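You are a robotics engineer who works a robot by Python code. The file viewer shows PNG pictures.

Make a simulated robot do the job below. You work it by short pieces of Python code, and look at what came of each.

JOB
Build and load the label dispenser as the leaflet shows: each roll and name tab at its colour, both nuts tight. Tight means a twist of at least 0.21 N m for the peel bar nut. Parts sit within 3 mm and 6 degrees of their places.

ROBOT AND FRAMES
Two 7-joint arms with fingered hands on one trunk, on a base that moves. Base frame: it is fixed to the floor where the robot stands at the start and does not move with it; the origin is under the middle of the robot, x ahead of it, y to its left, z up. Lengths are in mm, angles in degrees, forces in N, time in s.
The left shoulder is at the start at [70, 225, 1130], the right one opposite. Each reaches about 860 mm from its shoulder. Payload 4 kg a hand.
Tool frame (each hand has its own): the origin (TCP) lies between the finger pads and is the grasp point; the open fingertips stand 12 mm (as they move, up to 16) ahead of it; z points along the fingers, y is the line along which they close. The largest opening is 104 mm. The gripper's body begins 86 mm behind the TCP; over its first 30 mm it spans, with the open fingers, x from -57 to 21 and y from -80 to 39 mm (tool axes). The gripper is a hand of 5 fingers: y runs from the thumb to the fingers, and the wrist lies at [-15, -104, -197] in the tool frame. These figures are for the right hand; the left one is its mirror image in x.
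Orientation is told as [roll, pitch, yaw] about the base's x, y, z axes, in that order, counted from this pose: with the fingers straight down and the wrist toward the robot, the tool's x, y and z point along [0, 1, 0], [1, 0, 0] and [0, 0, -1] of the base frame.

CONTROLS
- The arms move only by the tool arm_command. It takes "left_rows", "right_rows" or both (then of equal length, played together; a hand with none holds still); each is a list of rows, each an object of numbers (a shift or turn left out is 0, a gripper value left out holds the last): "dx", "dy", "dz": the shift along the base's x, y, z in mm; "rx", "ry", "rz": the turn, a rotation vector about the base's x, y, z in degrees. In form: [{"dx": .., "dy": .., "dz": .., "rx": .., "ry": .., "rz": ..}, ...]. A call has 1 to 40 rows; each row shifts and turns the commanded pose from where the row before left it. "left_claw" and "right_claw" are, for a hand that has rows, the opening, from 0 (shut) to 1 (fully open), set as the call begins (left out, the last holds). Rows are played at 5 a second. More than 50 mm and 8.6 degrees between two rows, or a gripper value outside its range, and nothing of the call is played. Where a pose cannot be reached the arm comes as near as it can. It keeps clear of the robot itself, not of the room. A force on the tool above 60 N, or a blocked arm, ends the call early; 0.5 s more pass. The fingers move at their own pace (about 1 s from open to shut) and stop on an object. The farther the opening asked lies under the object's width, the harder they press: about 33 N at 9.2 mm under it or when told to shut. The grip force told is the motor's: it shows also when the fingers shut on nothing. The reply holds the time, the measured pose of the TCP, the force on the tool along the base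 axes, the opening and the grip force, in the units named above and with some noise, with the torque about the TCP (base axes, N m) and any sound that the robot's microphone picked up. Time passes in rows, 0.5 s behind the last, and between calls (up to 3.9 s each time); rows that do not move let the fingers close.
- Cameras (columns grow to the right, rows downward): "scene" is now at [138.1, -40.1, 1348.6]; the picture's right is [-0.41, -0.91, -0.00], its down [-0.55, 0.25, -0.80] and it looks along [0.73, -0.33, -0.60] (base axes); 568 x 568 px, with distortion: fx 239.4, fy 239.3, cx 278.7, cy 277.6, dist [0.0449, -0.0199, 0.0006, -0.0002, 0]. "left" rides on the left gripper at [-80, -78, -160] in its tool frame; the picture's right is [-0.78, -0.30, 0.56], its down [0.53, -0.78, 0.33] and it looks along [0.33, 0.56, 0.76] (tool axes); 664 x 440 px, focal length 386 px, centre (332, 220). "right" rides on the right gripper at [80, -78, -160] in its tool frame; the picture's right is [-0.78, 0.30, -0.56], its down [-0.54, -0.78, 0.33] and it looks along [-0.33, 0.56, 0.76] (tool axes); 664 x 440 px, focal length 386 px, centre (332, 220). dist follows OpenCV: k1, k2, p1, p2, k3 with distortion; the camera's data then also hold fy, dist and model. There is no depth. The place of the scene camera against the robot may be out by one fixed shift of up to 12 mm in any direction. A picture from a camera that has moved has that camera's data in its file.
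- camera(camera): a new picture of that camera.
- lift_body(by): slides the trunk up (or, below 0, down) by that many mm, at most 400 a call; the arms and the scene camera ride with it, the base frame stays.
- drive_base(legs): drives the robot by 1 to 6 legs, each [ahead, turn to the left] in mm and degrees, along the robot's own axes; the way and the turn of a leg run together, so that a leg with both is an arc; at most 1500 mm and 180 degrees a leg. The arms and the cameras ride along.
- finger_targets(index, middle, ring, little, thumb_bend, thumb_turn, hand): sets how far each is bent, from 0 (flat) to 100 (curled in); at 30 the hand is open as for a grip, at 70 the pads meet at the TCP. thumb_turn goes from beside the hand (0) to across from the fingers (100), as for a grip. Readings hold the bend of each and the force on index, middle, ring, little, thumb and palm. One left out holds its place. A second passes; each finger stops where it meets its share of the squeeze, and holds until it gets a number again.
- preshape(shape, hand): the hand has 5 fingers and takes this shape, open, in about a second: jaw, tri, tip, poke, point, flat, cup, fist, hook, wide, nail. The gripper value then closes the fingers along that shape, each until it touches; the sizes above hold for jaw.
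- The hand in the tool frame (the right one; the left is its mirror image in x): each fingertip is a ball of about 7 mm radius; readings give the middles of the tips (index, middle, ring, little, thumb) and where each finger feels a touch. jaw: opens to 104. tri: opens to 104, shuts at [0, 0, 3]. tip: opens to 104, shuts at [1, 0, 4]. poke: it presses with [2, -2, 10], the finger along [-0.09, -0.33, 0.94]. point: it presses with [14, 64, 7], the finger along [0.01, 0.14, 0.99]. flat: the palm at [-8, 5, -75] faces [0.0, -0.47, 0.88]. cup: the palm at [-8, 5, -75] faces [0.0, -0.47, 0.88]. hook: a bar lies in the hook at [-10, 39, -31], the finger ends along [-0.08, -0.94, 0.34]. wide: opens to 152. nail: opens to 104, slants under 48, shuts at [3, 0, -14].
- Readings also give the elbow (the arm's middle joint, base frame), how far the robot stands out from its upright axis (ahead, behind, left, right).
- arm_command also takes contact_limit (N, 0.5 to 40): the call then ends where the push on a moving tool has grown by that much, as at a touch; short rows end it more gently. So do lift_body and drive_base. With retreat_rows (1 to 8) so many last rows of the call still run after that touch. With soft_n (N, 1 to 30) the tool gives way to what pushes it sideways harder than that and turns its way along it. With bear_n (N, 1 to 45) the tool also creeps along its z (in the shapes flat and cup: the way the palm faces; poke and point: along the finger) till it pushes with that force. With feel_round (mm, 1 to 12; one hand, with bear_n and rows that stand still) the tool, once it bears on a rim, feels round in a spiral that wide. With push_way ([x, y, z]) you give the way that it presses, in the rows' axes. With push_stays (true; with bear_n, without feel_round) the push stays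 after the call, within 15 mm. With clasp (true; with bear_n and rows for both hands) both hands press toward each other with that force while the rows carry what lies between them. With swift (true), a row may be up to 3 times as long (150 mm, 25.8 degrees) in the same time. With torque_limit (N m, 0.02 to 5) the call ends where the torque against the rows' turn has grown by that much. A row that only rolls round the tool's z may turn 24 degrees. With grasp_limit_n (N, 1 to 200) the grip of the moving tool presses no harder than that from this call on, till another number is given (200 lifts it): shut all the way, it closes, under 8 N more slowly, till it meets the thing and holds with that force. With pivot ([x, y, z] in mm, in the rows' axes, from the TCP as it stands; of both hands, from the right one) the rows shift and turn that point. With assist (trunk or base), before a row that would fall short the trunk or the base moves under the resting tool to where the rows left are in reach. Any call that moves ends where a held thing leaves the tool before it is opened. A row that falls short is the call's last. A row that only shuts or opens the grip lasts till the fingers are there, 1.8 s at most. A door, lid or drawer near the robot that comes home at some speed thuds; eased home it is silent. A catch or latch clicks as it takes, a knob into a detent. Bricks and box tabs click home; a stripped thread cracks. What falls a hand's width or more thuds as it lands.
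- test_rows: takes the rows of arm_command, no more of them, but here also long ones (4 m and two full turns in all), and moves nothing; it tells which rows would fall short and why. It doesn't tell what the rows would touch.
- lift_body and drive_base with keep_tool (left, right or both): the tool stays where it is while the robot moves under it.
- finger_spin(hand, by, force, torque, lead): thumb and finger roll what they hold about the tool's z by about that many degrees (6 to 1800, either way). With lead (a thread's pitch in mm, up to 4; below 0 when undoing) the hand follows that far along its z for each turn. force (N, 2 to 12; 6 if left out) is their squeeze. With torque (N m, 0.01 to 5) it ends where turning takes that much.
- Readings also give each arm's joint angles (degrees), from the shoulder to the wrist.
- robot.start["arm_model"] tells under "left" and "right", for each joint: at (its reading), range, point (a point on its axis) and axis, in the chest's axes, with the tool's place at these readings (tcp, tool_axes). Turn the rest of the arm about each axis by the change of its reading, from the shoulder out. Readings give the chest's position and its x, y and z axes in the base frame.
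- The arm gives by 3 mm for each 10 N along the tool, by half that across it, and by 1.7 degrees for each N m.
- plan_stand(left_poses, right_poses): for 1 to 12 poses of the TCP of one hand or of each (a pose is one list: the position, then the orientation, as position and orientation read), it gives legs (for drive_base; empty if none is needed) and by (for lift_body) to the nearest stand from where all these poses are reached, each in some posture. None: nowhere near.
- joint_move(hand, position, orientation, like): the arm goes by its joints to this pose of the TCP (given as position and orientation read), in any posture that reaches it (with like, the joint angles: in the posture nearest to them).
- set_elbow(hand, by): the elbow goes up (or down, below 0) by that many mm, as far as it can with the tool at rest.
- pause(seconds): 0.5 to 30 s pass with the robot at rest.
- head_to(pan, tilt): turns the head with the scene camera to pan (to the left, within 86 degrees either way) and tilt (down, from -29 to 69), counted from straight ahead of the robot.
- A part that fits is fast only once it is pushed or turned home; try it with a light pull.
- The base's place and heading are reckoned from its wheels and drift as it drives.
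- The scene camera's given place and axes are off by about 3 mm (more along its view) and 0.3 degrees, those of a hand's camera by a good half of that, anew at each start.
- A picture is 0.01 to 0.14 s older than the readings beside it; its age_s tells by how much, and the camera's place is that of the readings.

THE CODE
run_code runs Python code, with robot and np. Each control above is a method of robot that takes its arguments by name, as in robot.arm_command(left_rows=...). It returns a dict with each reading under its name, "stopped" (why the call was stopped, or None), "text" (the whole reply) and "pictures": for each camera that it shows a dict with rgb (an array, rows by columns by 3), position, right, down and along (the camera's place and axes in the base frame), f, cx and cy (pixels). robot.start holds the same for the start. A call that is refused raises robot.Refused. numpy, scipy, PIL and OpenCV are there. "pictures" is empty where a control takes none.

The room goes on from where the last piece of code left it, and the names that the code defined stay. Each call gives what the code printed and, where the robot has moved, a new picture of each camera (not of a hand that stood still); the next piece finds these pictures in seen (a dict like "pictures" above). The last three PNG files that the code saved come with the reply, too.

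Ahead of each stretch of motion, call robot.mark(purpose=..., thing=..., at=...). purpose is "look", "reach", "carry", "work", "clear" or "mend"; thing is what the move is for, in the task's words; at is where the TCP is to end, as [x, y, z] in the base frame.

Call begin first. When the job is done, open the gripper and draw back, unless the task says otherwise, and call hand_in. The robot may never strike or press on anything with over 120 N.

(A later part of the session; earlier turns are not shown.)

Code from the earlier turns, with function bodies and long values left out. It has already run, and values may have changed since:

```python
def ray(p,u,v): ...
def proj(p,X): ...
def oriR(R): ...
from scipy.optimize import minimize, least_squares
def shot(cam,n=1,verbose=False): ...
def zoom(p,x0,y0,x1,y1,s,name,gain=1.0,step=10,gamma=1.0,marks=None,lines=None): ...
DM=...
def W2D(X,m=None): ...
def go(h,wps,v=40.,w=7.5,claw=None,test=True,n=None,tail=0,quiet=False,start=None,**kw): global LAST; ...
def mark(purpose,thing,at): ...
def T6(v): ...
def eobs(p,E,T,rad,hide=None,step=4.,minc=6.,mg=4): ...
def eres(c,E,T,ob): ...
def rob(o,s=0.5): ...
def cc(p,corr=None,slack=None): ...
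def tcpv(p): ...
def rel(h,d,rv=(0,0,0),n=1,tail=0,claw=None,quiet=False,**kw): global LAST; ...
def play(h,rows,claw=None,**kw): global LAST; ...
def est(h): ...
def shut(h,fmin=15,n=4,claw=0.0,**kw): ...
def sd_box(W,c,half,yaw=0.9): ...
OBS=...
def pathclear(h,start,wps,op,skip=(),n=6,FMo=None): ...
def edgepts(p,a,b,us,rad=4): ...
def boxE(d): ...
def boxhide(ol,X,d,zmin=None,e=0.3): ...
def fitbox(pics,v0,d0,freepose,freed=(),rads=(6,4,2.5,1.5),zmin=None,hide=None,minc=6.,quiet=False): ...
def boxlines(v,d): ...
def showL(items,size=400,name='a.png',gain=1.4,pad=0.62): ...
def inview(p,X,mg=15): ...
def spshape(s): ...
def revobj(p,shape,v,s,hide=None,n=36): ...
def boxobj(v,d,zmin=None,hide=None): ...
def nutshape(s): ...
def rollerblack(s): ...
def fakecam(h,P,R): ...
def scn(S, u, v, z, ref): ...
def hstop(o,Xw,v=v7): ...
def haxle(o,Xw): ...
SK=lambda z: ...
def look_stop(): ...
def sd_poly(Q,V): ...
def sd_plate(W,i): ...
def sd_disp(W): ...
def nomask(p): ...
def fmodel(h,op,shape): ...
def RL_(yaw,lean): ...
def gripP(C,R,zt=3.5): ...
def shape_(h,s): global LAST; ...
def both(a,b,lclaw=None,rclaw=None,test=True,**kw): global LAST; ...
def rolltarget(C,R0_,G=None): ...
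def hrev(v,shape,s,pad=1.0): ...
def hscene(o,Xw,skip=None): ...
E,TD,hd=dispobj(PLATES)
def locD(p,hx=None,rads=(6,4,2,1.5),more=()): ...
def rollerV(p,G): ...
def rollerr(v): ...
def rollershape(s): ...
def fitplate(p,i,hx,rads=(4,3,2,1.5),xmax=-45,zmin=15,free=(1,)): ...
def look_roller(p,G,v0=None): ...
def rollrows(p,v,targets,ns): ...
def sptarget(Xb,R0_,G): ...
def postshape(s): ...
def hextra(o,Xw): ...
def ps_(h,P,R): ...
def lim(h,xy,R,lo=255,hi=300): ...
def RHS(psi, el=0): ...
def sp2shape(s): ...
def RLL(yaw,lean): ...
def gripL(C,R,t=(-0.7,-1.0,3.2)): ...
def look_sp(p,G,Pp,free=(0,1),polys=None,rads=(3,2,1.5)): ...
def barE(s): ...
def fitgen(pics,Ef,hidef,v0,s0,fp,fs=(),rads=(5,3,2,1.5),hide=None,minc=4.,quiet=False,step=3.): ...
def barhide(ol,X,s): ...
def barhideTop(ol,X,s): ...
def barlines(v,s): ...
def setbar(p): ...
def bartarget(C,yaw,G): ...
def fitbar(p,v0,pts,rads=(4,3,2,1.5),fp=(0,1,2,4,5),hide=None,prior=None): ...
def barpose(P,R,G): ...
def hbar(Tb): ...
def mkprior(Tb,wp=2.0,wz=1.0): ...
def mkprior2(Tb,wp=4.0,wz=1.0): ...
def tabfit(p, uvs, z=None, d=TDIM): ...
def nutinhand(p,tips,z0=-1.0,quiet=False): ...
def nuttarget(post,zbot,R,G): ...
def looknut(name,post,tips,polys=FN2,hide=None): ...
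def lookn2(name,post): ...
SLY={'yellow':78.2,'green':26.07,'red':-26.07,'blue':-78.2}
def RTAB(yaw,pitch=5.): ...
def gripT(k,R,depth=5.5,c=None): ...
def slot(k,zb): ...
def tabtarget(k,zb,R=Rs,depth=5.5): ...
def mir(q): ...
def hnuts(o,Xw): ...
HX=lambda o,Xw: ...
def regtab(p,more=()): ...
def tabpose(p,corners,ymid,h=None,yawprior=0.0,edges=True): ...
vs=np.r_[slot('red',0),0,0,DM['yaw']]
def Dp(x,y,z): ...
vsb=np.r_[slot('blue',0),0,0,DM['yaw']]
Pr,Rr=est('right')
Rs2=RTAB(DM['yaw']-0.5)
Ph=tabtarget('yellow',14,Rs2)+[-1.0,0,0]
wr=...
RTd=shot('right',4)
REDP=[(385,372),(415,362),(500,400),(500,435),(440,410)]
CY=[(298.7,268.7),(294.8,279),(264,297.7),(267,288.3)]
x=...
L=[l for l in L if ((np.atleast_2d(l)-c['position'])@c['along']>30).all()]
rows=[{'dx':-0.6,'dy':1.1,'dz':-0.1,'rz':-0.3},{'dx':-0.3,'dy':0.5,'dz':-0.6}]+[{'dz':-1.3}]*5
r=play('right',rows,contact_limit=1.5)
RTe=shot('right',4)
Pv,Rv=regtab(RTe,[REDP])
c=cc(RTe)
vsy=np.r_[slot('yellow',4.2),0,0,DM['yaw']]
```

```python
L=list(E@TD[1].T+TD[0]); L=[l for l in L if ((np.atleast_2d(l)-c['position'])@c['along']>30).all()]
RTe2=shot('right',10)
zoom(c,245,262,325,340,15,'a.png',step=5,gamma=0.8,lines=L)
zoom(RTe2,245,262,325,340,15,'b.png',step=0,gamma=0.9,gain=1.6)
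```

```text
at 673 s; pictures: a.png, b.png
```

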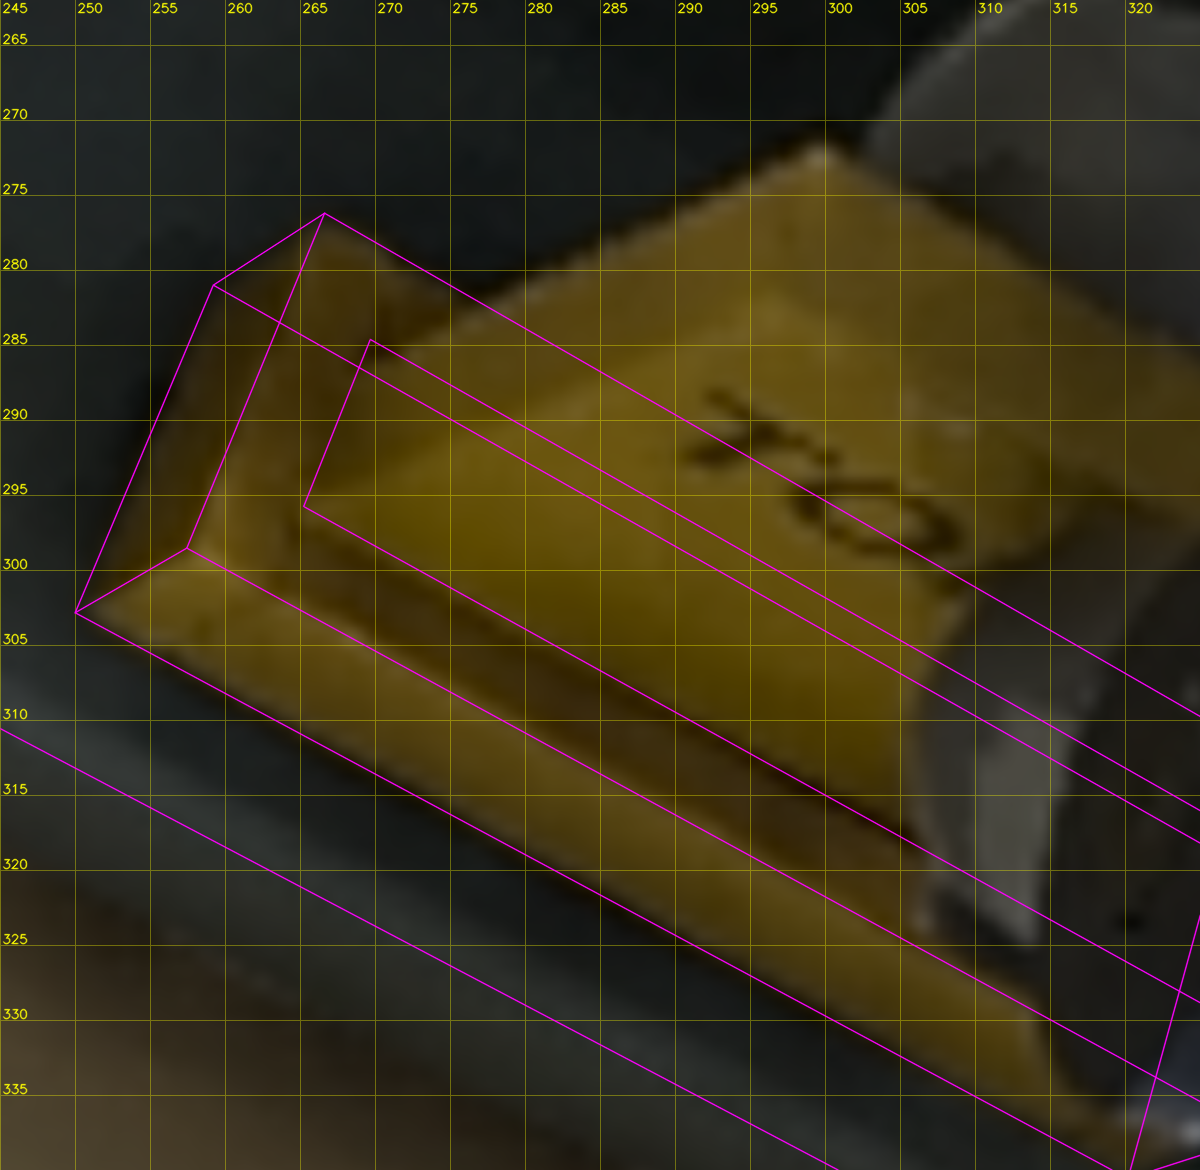

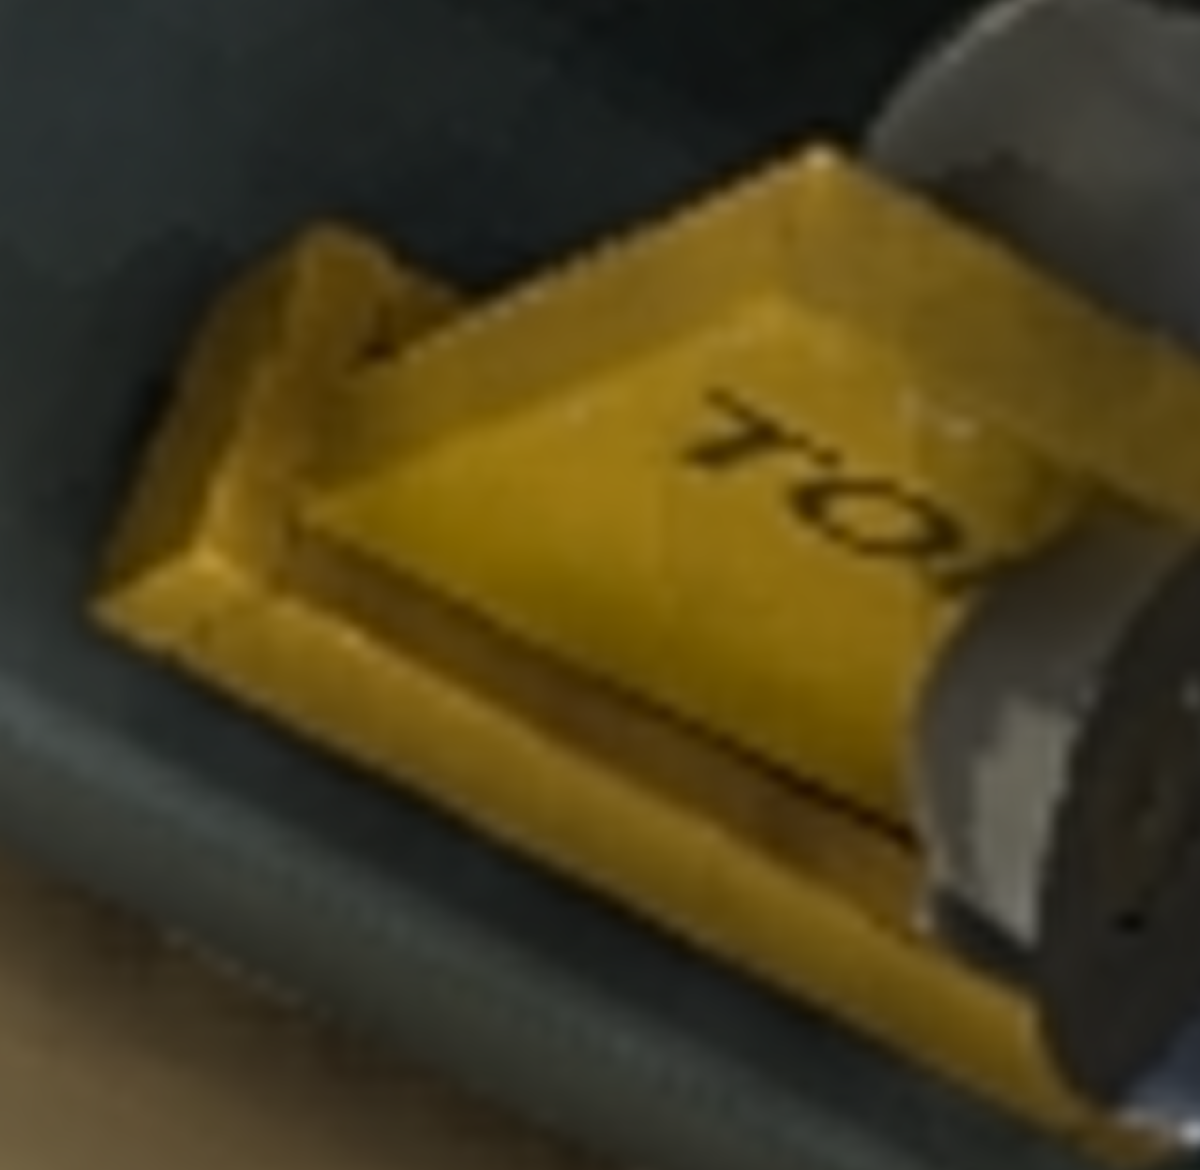

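```python
r=play('right',[{'rz':-0.8,'dx':-0.3,'dy':-0.15},{'rz':-0.7,'dx':-0.4,'dy':-0.15,'dz':-0.5},{'dx':-0.3,'dz':-1.0},{'dz':-1.0}],contact_limit=2.5)
RTf=shot('right',8); RTf['slack']=np.array(RTe['slack']); Pv,Rv=regtab(RTf,[REDP]); print(W2D(Pv),oriR(Rv)); print(np.array(r['right_fingertips'])[[0,1,4]])
c=cc(RTf)
zoom(c,245,262,325,340,15,'a.png',step=5,gamma=0.9,gain=1.6,lines=L)
zoom(c,245,240,365,340,10,'b.png',step=0,gamma=0.9,gain=1.6)
```

```text
t=674.7 stopped=stopped in row 4 (right hand): the force on the tool changed by as much as was asked; the commanded pose now lies on the row's line, as far along as the tool got base=[111.3, -342.1, 9.4] chest=[112.1, -344.8, 1279.6]
 right: P=[461.8, -260.8, 846.3] o=[0.0, -5.0, -1.2] F=[1.1, -0.3, 1.4] M=[0.0, -0.02, 0.04] w=1.7 gf=10.1 ff=[4.1, 5.3, 0.0, 0.1, 9.2, 0.1] q=[1.4, 3.0, -59.7, 111.4, -36.5, -92.4, 63.0]
   right_touch : [[7.9, 2.9, 4.2], [-9.3, 3.3, 3.4], None, None, [-1.1, -3.7, 2.9]]
   stopped in row 4 (right hand) : the force on the tool changed by as much as was asked; the commanded pose now lies on the row's line, as far along as the tool got
right n 266 med 0.24 slack [-0.84 -0.33 -0.19  0.16  0.19 -0.15]
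[-124.57   79.67   38.61] [-0.24 -5.29 -1.12]
[[ 8.   7.3  4.2]
 [-9.5  8.2  3.6]
 [-1.5 -8.   3.3]]
at 675 s; pictures: scene, a.png, b.png
```

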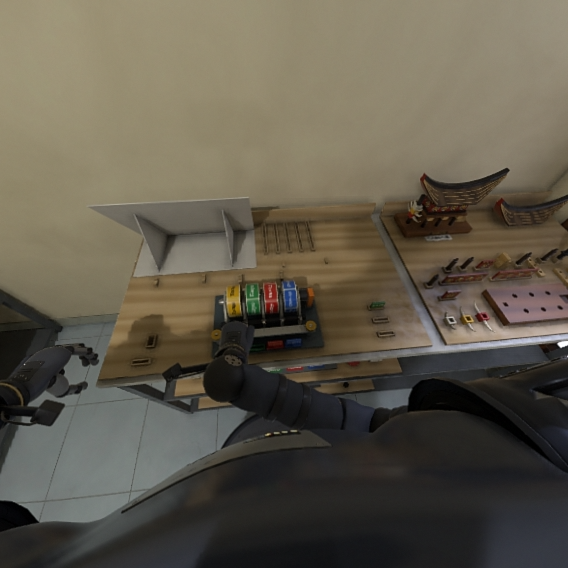

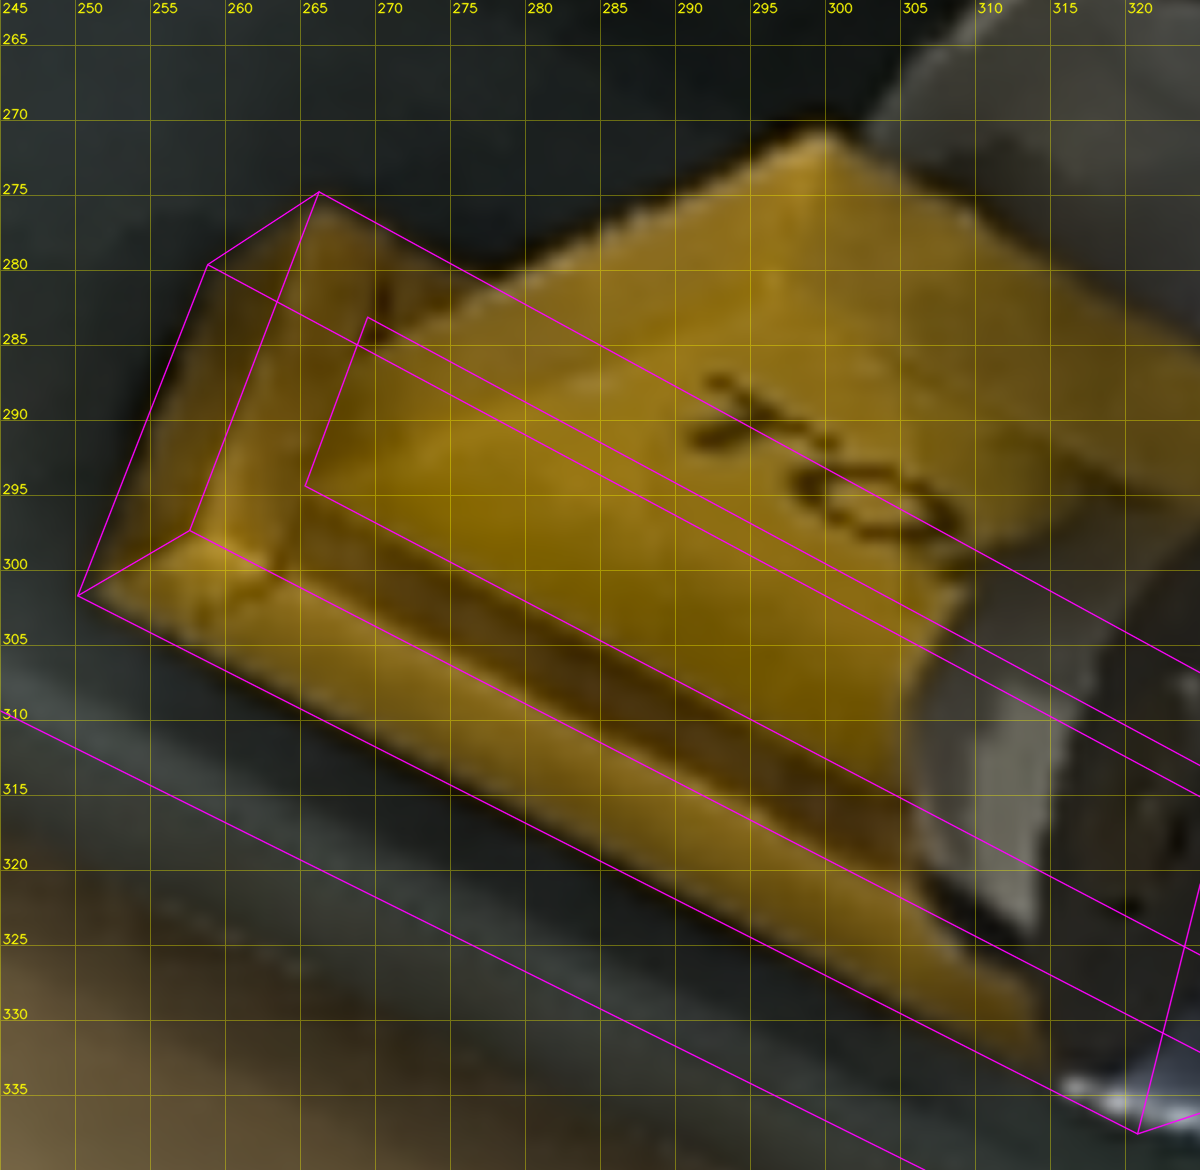

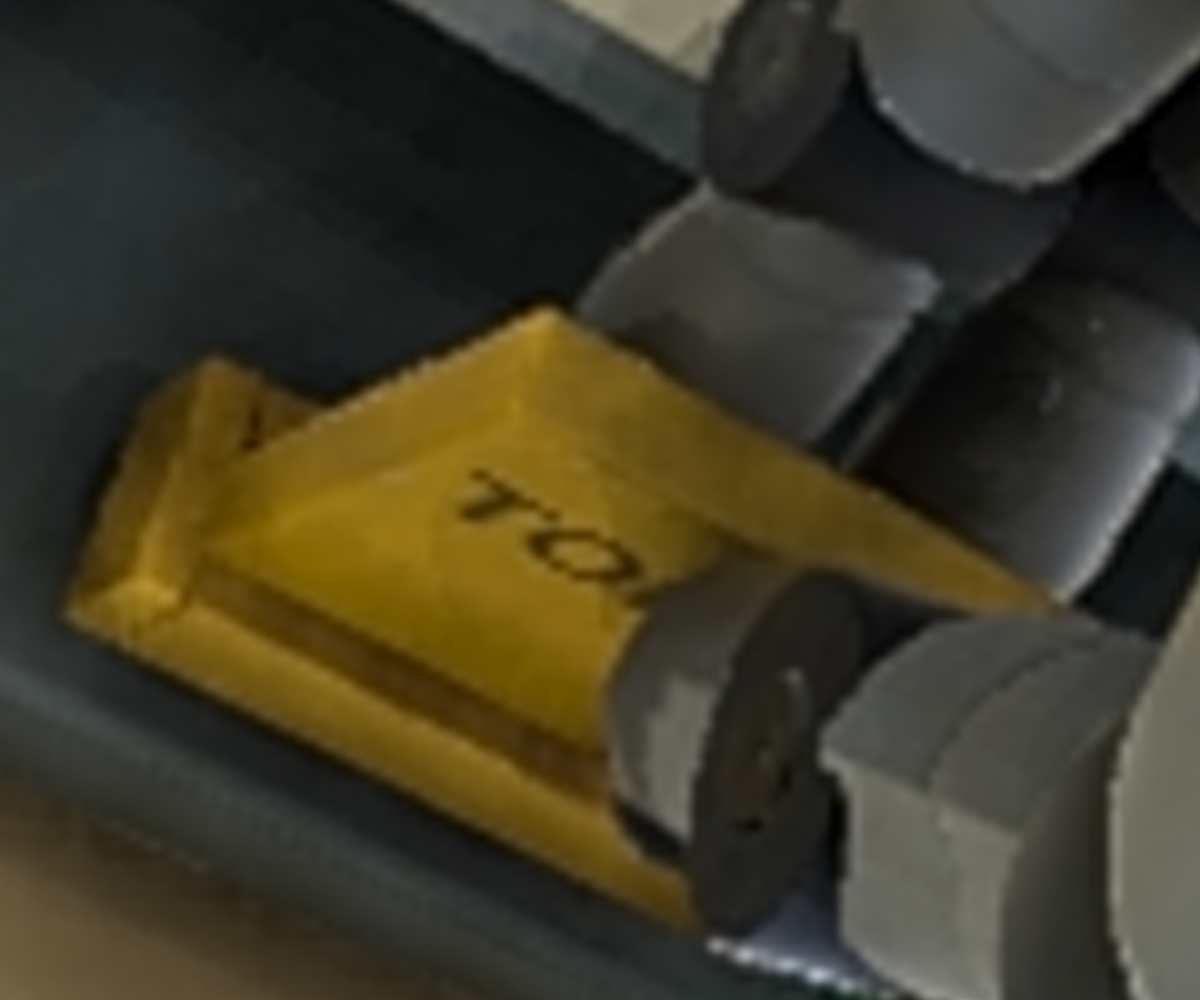

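```python
def tabpose2(p,pts,ymid,x0,wy=5.):
    c=cc(p); P,R=tcpv(p)
    def base(x):
        T=T6(x); pin=T[1].T@(P+R@np.array([0,ymid,3.6])-T[0])
        return np.r_[np.concatenate([(proj(c,T[1]@np.array(X)+T[0])-np.array(uv))*w for X,uv,w in pts]),pin[0]*wy,(x-x0)*0.02]
    x=least_squares(base,x0).x; d=np.array([5.9,39.7,34]); E_=boxE(d)
    for rad in (2,1.5):
        T=T6(x); ob=eobs(p,E_,T,rad,lambda o,Xw,X:boxhide((o-T[0])@T[1],X,d,None)|(X[:,2]<6),step=1.,minc=2.5,mg=2)
        x=least_squares(lambda x:np.r_[base(x),rob(eres(c,E_,T6(x),ob),0.5)],x).x
    return x,base(x)
xd=tabpose(RTd,CY,0.0,34); Td=T6(xd); cd=cc(RTd)
def onface(c,uv,T):
    o,dv=ray(c,*uv); n=T[1][:,0]; q=T[0]-2.95*n; return T[1].T@(o+dv*((q-o)@n)/(dv@n)-T[0])
feat=[onface(cd,uv,Td) for uv in [(292.3,287.2),(290.7,291.7),(303,296)]]; print(np.round(feat,1))
for p,uvs,cs in ((RTe,[(292.3,288.2),(290.9,292.7),(303,296.7)],[(299.7,270.7),(296,281.3)]),(RTf,[(292.5,287.3),(291,291.6),(303,295.6)],[(299.7,270),(296,280.7)])):
    pts=[(f,uv,1.5) for f,uv in zip(feat,uvs)]+[((2.95,19.85,34),cs[0],1),((-2.95,19.85,34),cs[1],0.7)]
    x,res=tabpose2(p,pts,0.0,xd+np.r_[tcpv(p)[0]-tcpv(RTd)[0],0,0,0]); T=T6(x)
    print(x[3:],res[:10].round(1)); 
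    for nm,X in (('FL',(-2.95,19.85,0)),('BL',(2.95,19.85,0)),('FR',(-2.95,-19.85,0)),('BR',(2.95,-19.85,0)),('top',(0,0,34))): print('  ',nm,W2D(T[1]@np.array(X)+T[0])-[DM['tx'],SLY['yellow'],0])
zoom(c,245,240,365,340,10,'b.png',step=0,gamma=0.9,gain=1.6,lines=boxlines(x,[5.9,39.7,34]))
```

```text
tab [ 464.33 -263.82  817.27   -0.9    -0.43    1.45] pinch in tab [-0.    1.91 30.43] res [ 0.1  0.5  0.4  0.4 -0.   0.1  0.7  0.1]
[[-3.  16.7 25.9]
 [-3.  14.7 20.9]
 [-3.   8.5 23.2]]
[ 1.45 -2.68  2.38] [ 0.7  0.8 -0.  -0.1 -0.   0.6  0.1  0.8  0.1  0.5]
   FL [-1.73 19.36  3.58]
   BL [ 4.16 19.51  3.85]
   FR [ -0.67 -20.31   2.57]
   BR [  5.22 -20.16   2.85]
   top [ 0.17 -1.3  37.17]
[ 1.35 -3.84  2.07] [ 0.4  0.9 -0.   0.   0.3  0.5 -0.   0.8  0.1  0.5]
   FL [-2.16 19.63  4.51]
   BL [ 3.73 19.75  4.91]
   FR [ -1.3  -20.05   3.58]
   BR [  4.59 -19.93   3.98]
   top [-1.05 -1.   38.16]
at 675 s; pictures: b.png
```

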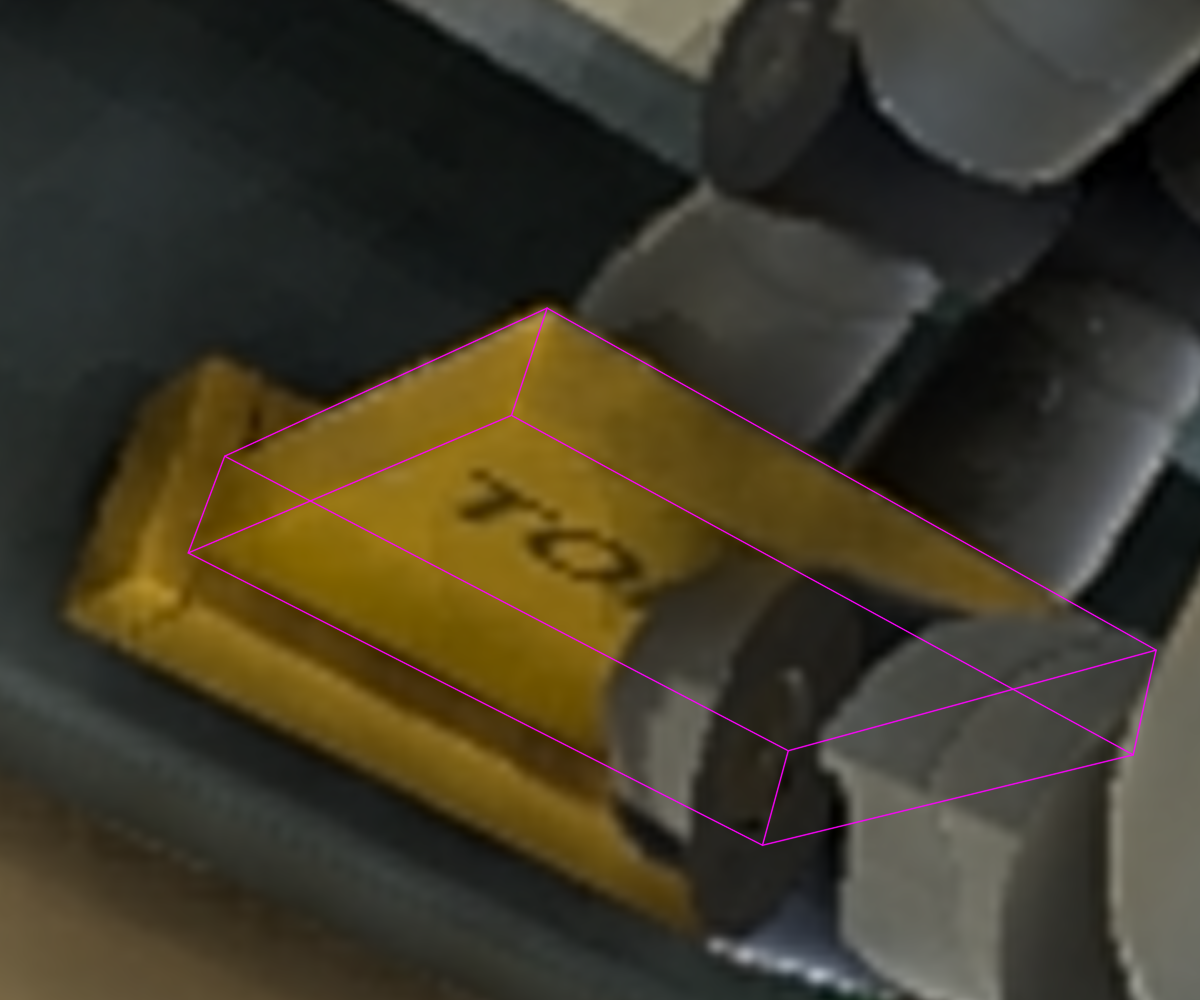

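```python
mark('clear','yellow name tab',Pv+[2,0,20])
r=play('right',[{'dx':0.4,'rz':0.5},{'dx':0.3},{'dx':0.0}],claw=0.088)
RTg=shot('right',8); RTg['slack']=np.array(RTf['slack']); Pv,Rv=regtab(RTg,[REDP]); print(W2D(Pv),oriR(Rv)); print(np.array(r['right_fingertips'])[[0,1,4]])
c=cc(RTg); vsy=np.r_[slot('yellow',0),0,0,DM['yaw']]
zoom(c,245,240,365,340,10,'b.png',step=10,gamma=0.9,gain=1.6,lines=boxlines(vsy,[5.9,39.7,34]))
```

```text
t=675.7 stopped=None base=[111.3, -342.1, 9.4] chest=[112.1, -344.5, 1279.6]
 right: P=[461.4, -260.3, 846.4] o=[-0.1, -5.0, -0.6] F=[-0.5, -0.4, -0.1] M=[0.02, 0.01, 0.01] w=9.2 gf=0.2 ff=[0.1, 0.0, 0.1, 0.0, 0.0, 0.1] q=[1.5, 3.2, -59.6, 111.5, -36.1, -92.1, 62.6]
right n 268 med 0.25 slack [-1.93 -0.31 -0.36  0.16  0.14 -0.13]
[-123.46   79.77   38.53] [-0.32 -5.27 -0.58]
[[  8.8  11.4   4.2]
 [ -9.3  11.6   4.4]
 [ -0.6 -11.9   3.3]]
at 676 s; pictures: scene, right, b.png
```

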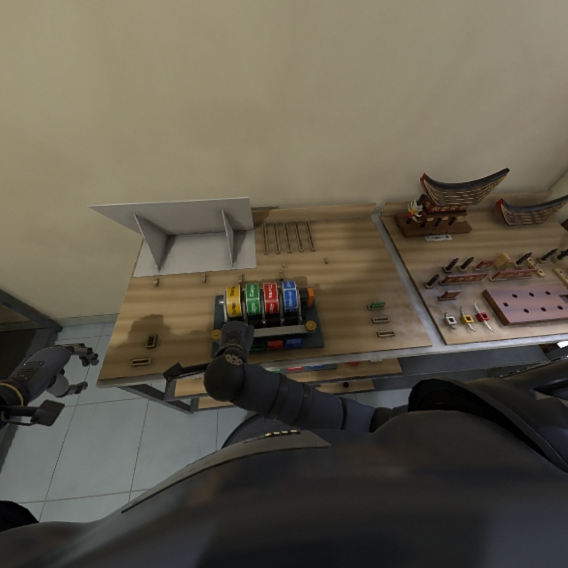

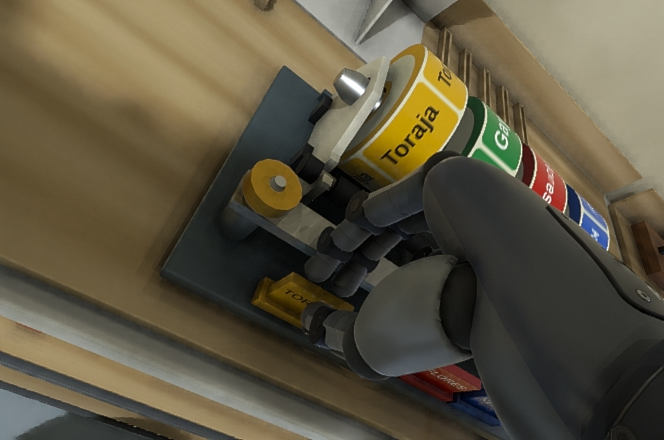

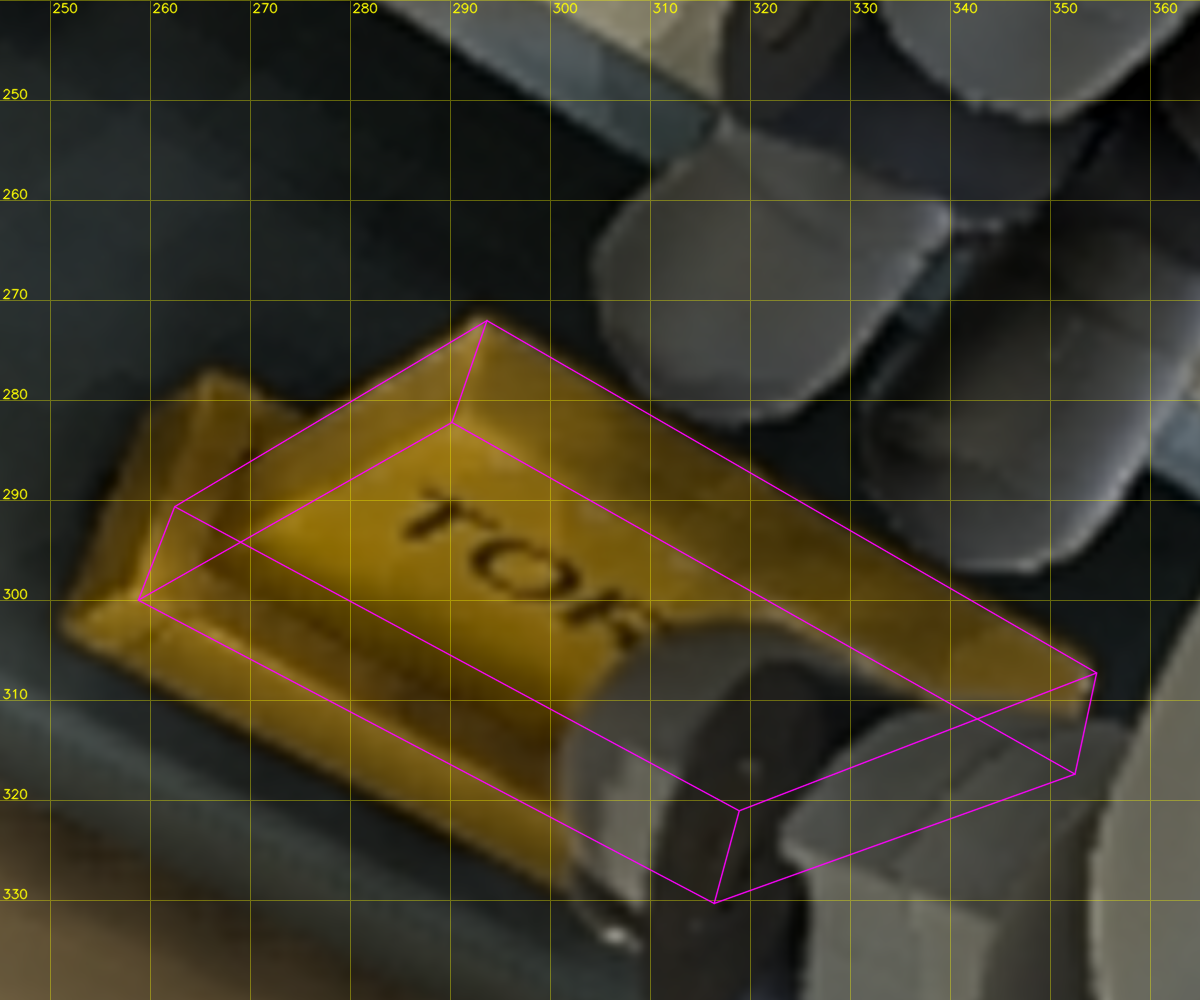

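```python
OBS['tyellow']=lambda W:sd_box(W,slot('yellow',17),(3,20,17))
Rg=RTAB(0.3); Pq=gripT('green',Rg,4.8)+[0.6,-0.5,0]
r=play('right',[{'dz':5.0},{'dz':9.0,'dx':-1.0}])
Pr=Pv+[-1,0,14]
wr=[(Pr+[-7,-30,16],Rg),(np.array([455,-500,880.]),Rg),(np.array([555,-665,864.]),Rg),(Pq+[0,0,20],Rg),(Pq+[0,0,4.5],Rg)]
print(pathclear('right',(Pr,Rv),wr,25,FMo=fmodel('right',25,'tri')))
mark('reach','green name tab',Pq)
r=go('right',wr,v=[20,42,40,18,5],claw=0.25,start=(Pr,Rv))
RTh=shot('right',4)
zoom(RTh,220,230,380,350,7,'a.png',step=10,gamma=0.7)
```

```text
t=677.0 stopped=None base=[111.3, -342.1, 9.4] chest=[112.2, -344.5, 1279.6]
 right: P=[461.0, -260.1, 861.4] o=[-0.1, -5.0, -0.7] F=[-0.2, -0.3, 0.1] M=[-0.01, -0.01, -0.02] w=9.9 gf=0.0 ff=[0.1, 0.0, 0.0, 0.0, 0.0, 0.0] q=[1.7, 2.4, -59.6, 113.4, -36.3, -94.2, 61.0]
(8.6, 'tgreen', 24, 4, np.float64(0.83))
t=681.0 stopped=None base=[111.3, -342.1, 9.4] chest=[113.5, -343.2, 1280.0]
 right: P=[567.2, -693.2, 829.6] o=[0.3, -4.5, 0.1] F=[-0.4, -0.2, 0.0] M=[-0.01, 0.02, 0.0] w=26.7 gf=0.0 ff=[0.0, 0.1, 0.0, 0.0, 0.0, 0.1] q=[-25.2, 74.9, -18.0, 114.5, 5.7, -36.1, 77.5]
  true [ 567.31 -694.88  830.19] [ 0.19 -4.61  0.08] err [-1.07 -1.58  0.33]
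at 681 s; pictures: scene, right, a.png
```

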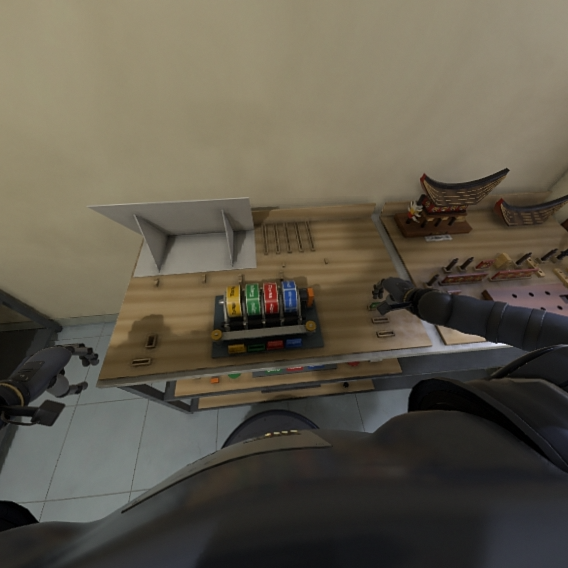

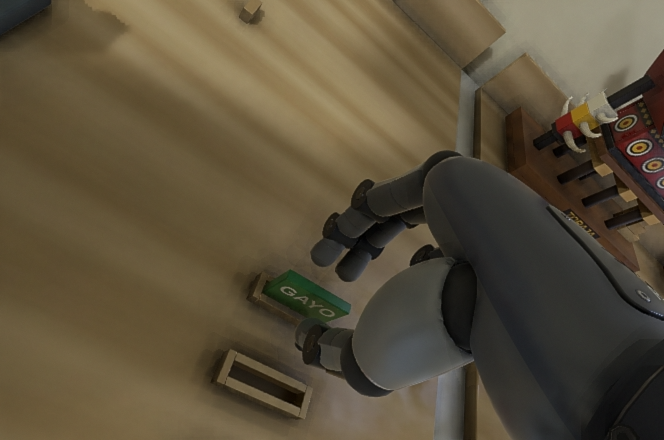

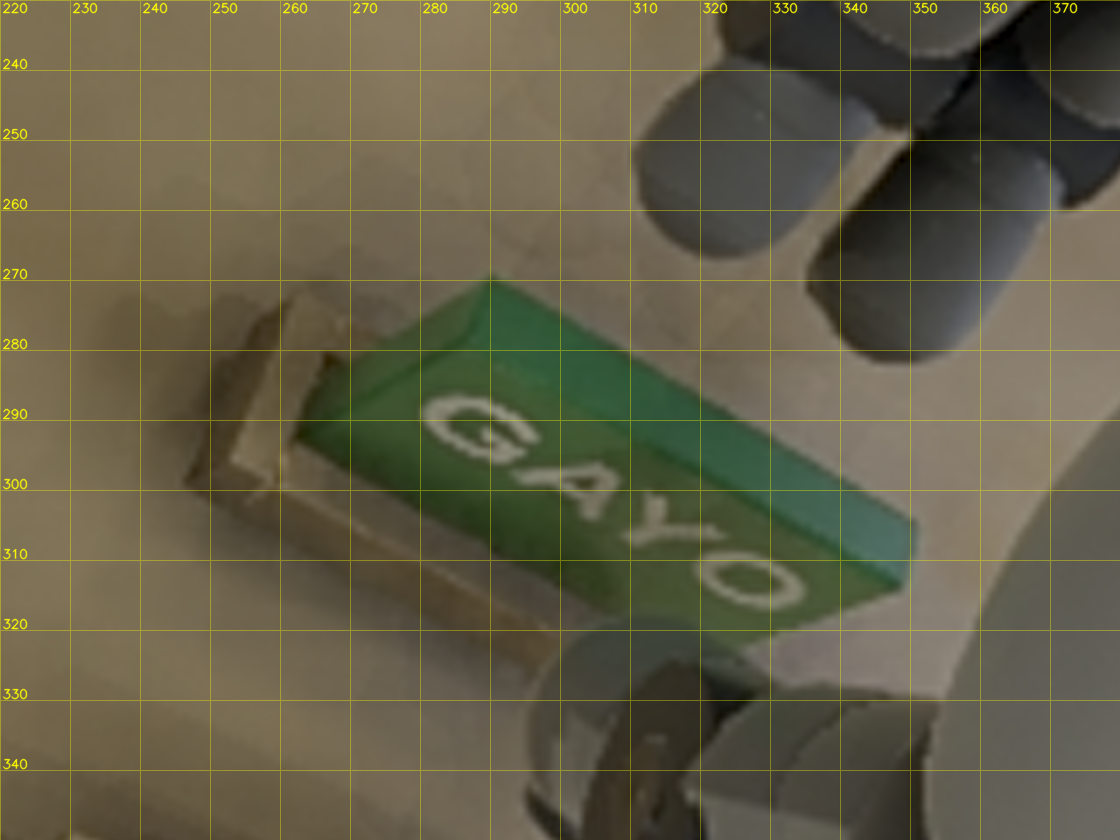

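```python
r=rel('right',(0.6,0.0,-4.4),n=3,contact_limit=3)
r=shut('right',fmin=7,n=5,grasp_limit_n=10)
RTi=shot('right',4)
zoom(RTi,240,220,400,370,7,'b.png',step=10,gamma=0.7)
```

```text
t=681.9 stopped=None base=[111.3, -342.1, 9.4] chest=[113.6, -343.2, 1280.0]
 right: P=[568.4, -693.2, 826.8] o=[0.2, -4.5, 0.1] F=[0.5, 0.0, -0.2] M=[0.04, 0.03, -0.04] w=26.7 gf=0.1 ff=[0.1, 0.0, 0.0, 0.1, 0.0, 0.0] q=[-24.4, 73.9, -18.6, 113.6, 5.6, -35.9, 76.6]
t=684.1 stopped=None base=[111.3, -342.1, 9.4] chest=[113.6, -343.2, 1280.0]
 right: P=[568.5, -693.0, 827.0] o=[0.2, -4.5, 0.1] F=[1.4, 0.6, 0.5] M=[0.01, 0.0, -0.02] w=2.6 gf=9.9 ff=[4.3, 4.1, 0.1, 0.1, 8.4, 0.0] q=[-24.4, 73.9, -18.6, 113.7, 5.6, -35.9, 76.7]
  tips [[8.6, 9.3, 3.7], [-9.0, 9.2, 2.6], [-25.7, -7.0, -62.8], [-35.9, -7.8, -68.3], [0.5, -7.9, 2.9]]
   left_mean force : [0.01, 0.05, -0.2]
   right_mean force : [-0.14, 0.11, 0.0]
   right_touch : [[7.4, 3.5, 4.2], [-8.7, 4.1, 3.2], None, None, [0.1, -2.3, 2.4]]
at 684 s; pictures: scene, right, b.png
```

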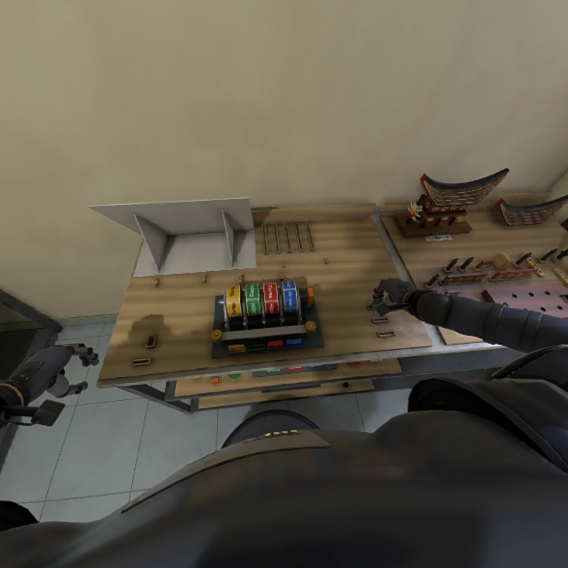

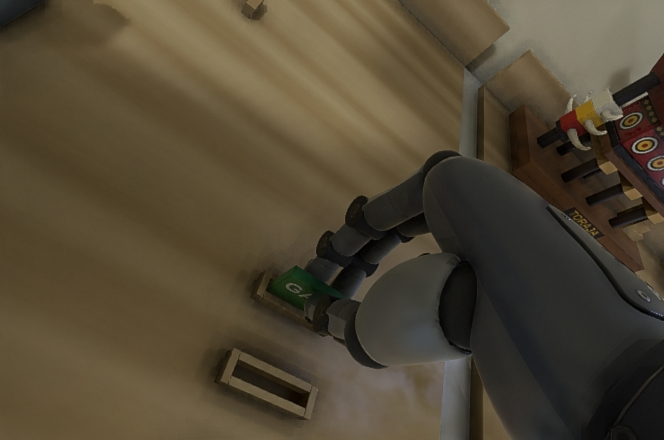

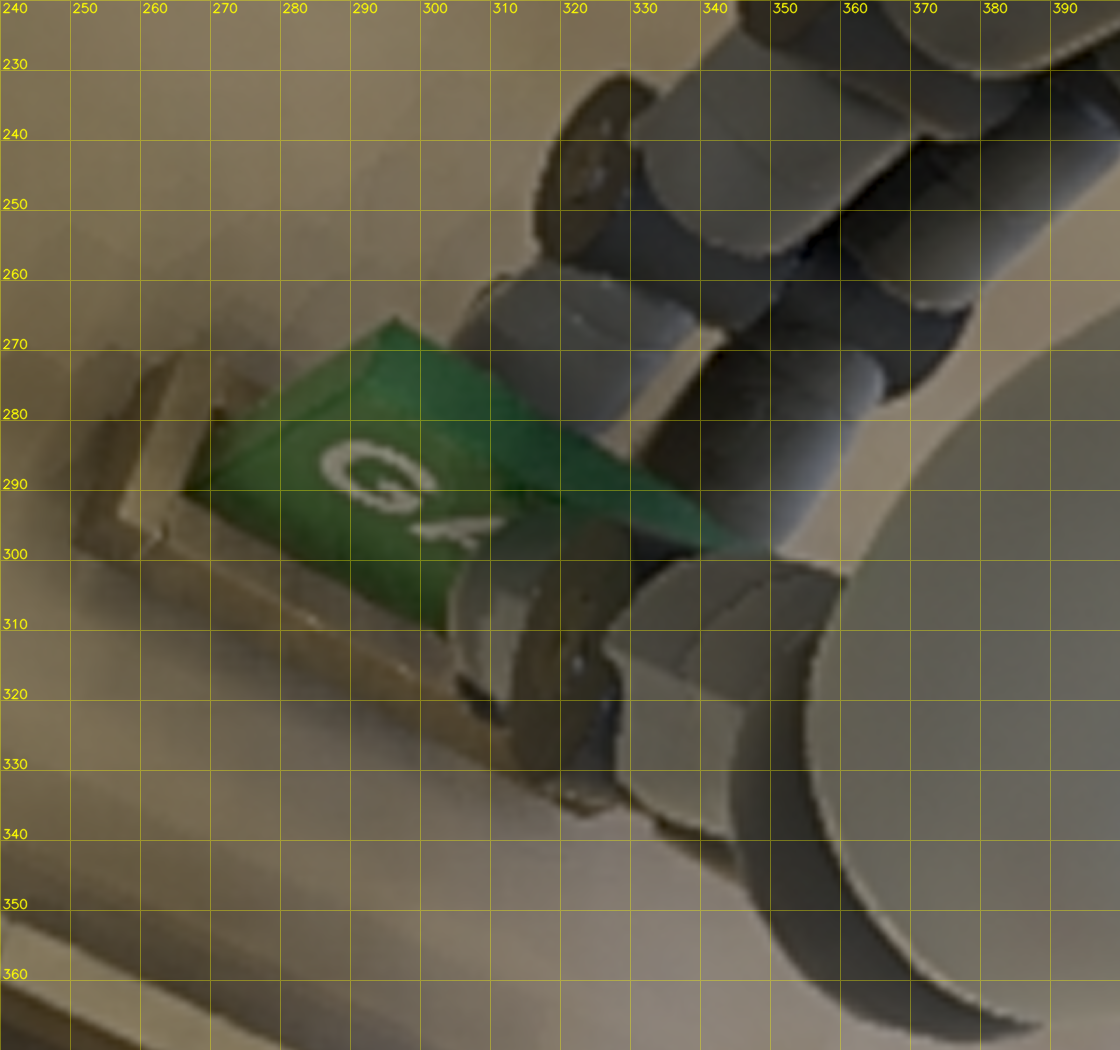

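```python
OBS.pop('tgreen',None)
Pr,Rr=est('right'); Rs3=RTAB(DM['yaw']-1.2)
Ph=tabtarget('green',15.5,Rs3)+[-1.5,0,0]; print(Ph)
wr=[(Pr+[0,0,13],Rr),(Pr+[-20,20,36],Rs3),(np.array([470,-530,882.]),Rs3),(np.array([460,-350,884.]),Rs3),(Ph+[-0.5,-2,24],Rs3),(Ph+[0,0,8],Rs3),(Ph,Rs3)]
print(pathclear('right',(Pr,Rr),wr,2,FMo=fmodel('right',2,'tri')))
mark('carry','green name tab to the green slot',Ph)
r=go('right',wr,v=[5,18,42,42,22,9,4],start=(Pr,Rr))
RTj=shot('right',6); print(np.array(r['right_fingertips'])[[0,1,4]])
zoom(RTj,230,240,360,350,9,'a.png',step=10,gamma=0.55)
```

```text
[ 462.9  -314.1   854.52]
(7.5, 'bar', 0, 6, np.float64(1.0))
t=688.6 stopped=None base=[111.3, -342.1, 9.4] chest=[113.5, -342.9, 1279.6]
 right: P=[462.3, -313.0, 853.9] o=[0.2, -5.1, -0.4] F=[-0.9, -0.6, -1.2] M=[0.04, -0.02, 0.01] w=4.2 gf=10.7 ff=[4.5, 4.2, 0.1, 0.1, 8.6, 0.0] q=[-1.3, 11.3, -56.7, 120.6, -33.1, -91.5, 60.9]
  true [ 461.06 -313.99  853.19] [ 0.08 -5.08 -0.42] err [-1.84  0.11 -1.32]
   right_touch [[7.8, 3.9, 3.3], [-8.8, 3.7, 3.1], None, None, [-0.9, -2.3, 3.3]]
[[ 7.8  8.7  3.4]
 [-9.   9.2  2.6]
 [-0.1 -7.7  1.8]]
at 689 s; pictures: scene, right, a.png
```

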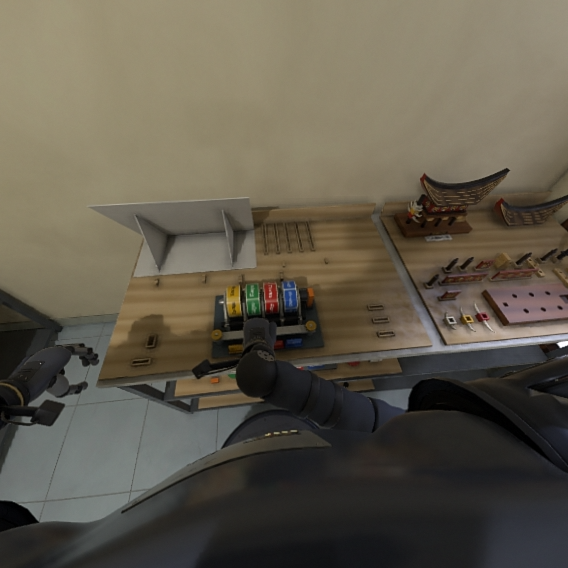

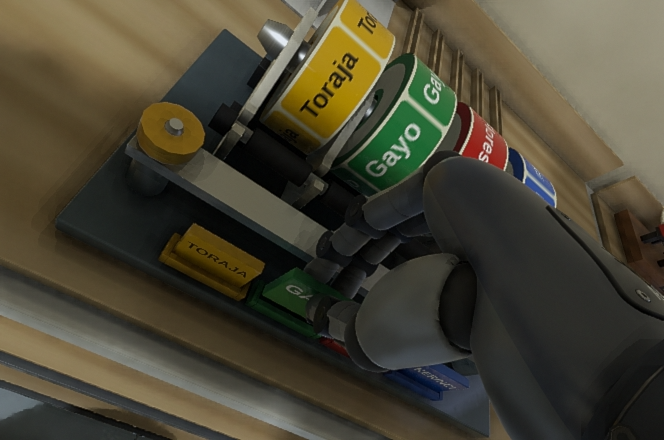

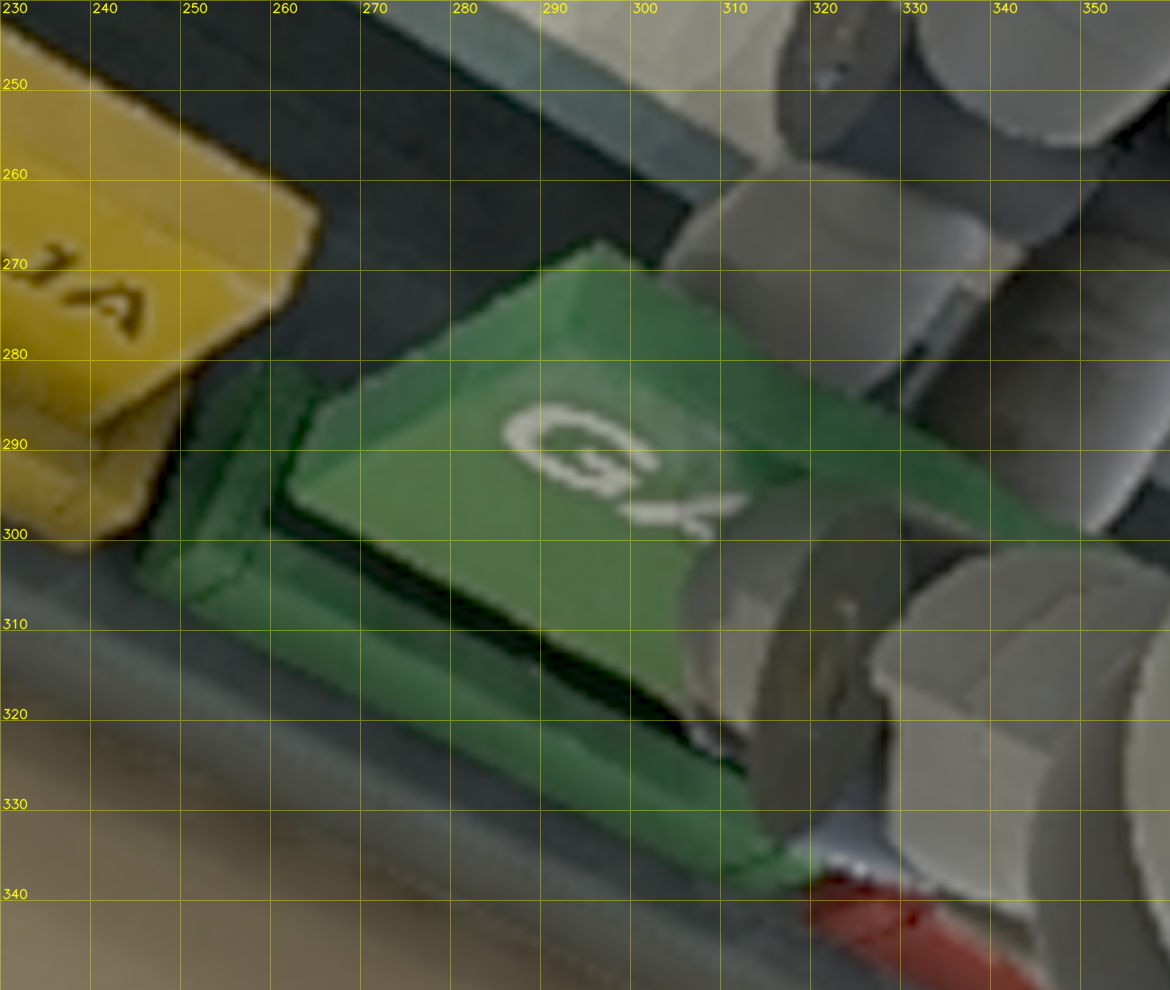

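```python
YP=[(165,255),(193,220),(268,260),(245,295)]; BP=[(385,372),(440,360),(475,385),(440,400)]
RTj['slack']=np.array([-0.8,-0.6,-0.6,0.05,0,0.05])
Pv,Rv=regtab(RTj,[YP,BP]); print(W2D(Pv),oriR(Rv))
CG=[(296.5,266.3),(292.5,277),(261.7,294.8),(265,285.5)]
for ym in (-1.3,-0.6,0.2):
    x=tabpose(RTj,CG,ym,34); print('   bottom in D',W2D(x[:3])-[DM['tx'],SLY['green'],0],'TCP over bottom',Pv[2]-x[2])
x=tabpose(RTj,CG,-0.6,34)
c=cc(RTj); L=list(E@TD[1].T+TD[0]); L=[l for l in L if ((np.atleast_2d(l)-c['position'])@c['along']>30).all()]
zoom(c,150,210,360,350,6,'a.png',step=0,gamma=0.55,lines=L+boxlines(x,[5.9,39.7,34])+boxlines(vsy,[5.9,39.7,34]))
```

```text
right n 393 med 0.24 slack [-0.93 -1.14 -3.16  0.04  0.16  0.05]
[-127.23   28.29   48.83] [ 0.   -5.22 -0.49]
tab [ 459.87 -311.29  824.83   -0.62   -1.83    1.03] pinch in tab [ 0.01 -0.93 27.16] res [-0.2  0.7  0.1  0.6 -0.2  0.3  0.3 -0. ]
   bottom in D [-4.    2.88 17.97] TCP over bottom 30.855412419426443
tab [ 460.5  -311.69  823.52   -0.47   -1.6     1.09] pinch in tab [ 0.01 -0.47 28.54] res [-0.2  0.7  0.1  0.5 -0.2  0.3  0.3  0. ]
   bottom in D [-3.38  2.46 16.66] TCP over bottom 32.172057607780744
tab [ 461.19 -312.13  822.08   -0.29   -1.31    1.2 ] pinch in tab [ 0.01  0.04 30.05] res [-0.3  0.8  0.1  0.5 -0.2  0.3  0.2  0.1]
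   bottom in D [-2.69  2.01 15.22] TCP over bottom 33.608127299281364
tab [ 460.5  -311.69  823.52   -0.47   -1.6     1.09] pinch in tab [ 0.01 -0.47 28.54] res [-0.2  0.7  0.1  0.5 -0.2  0.3  0.3  0. ]
at 689 s; pictures: a.png
```

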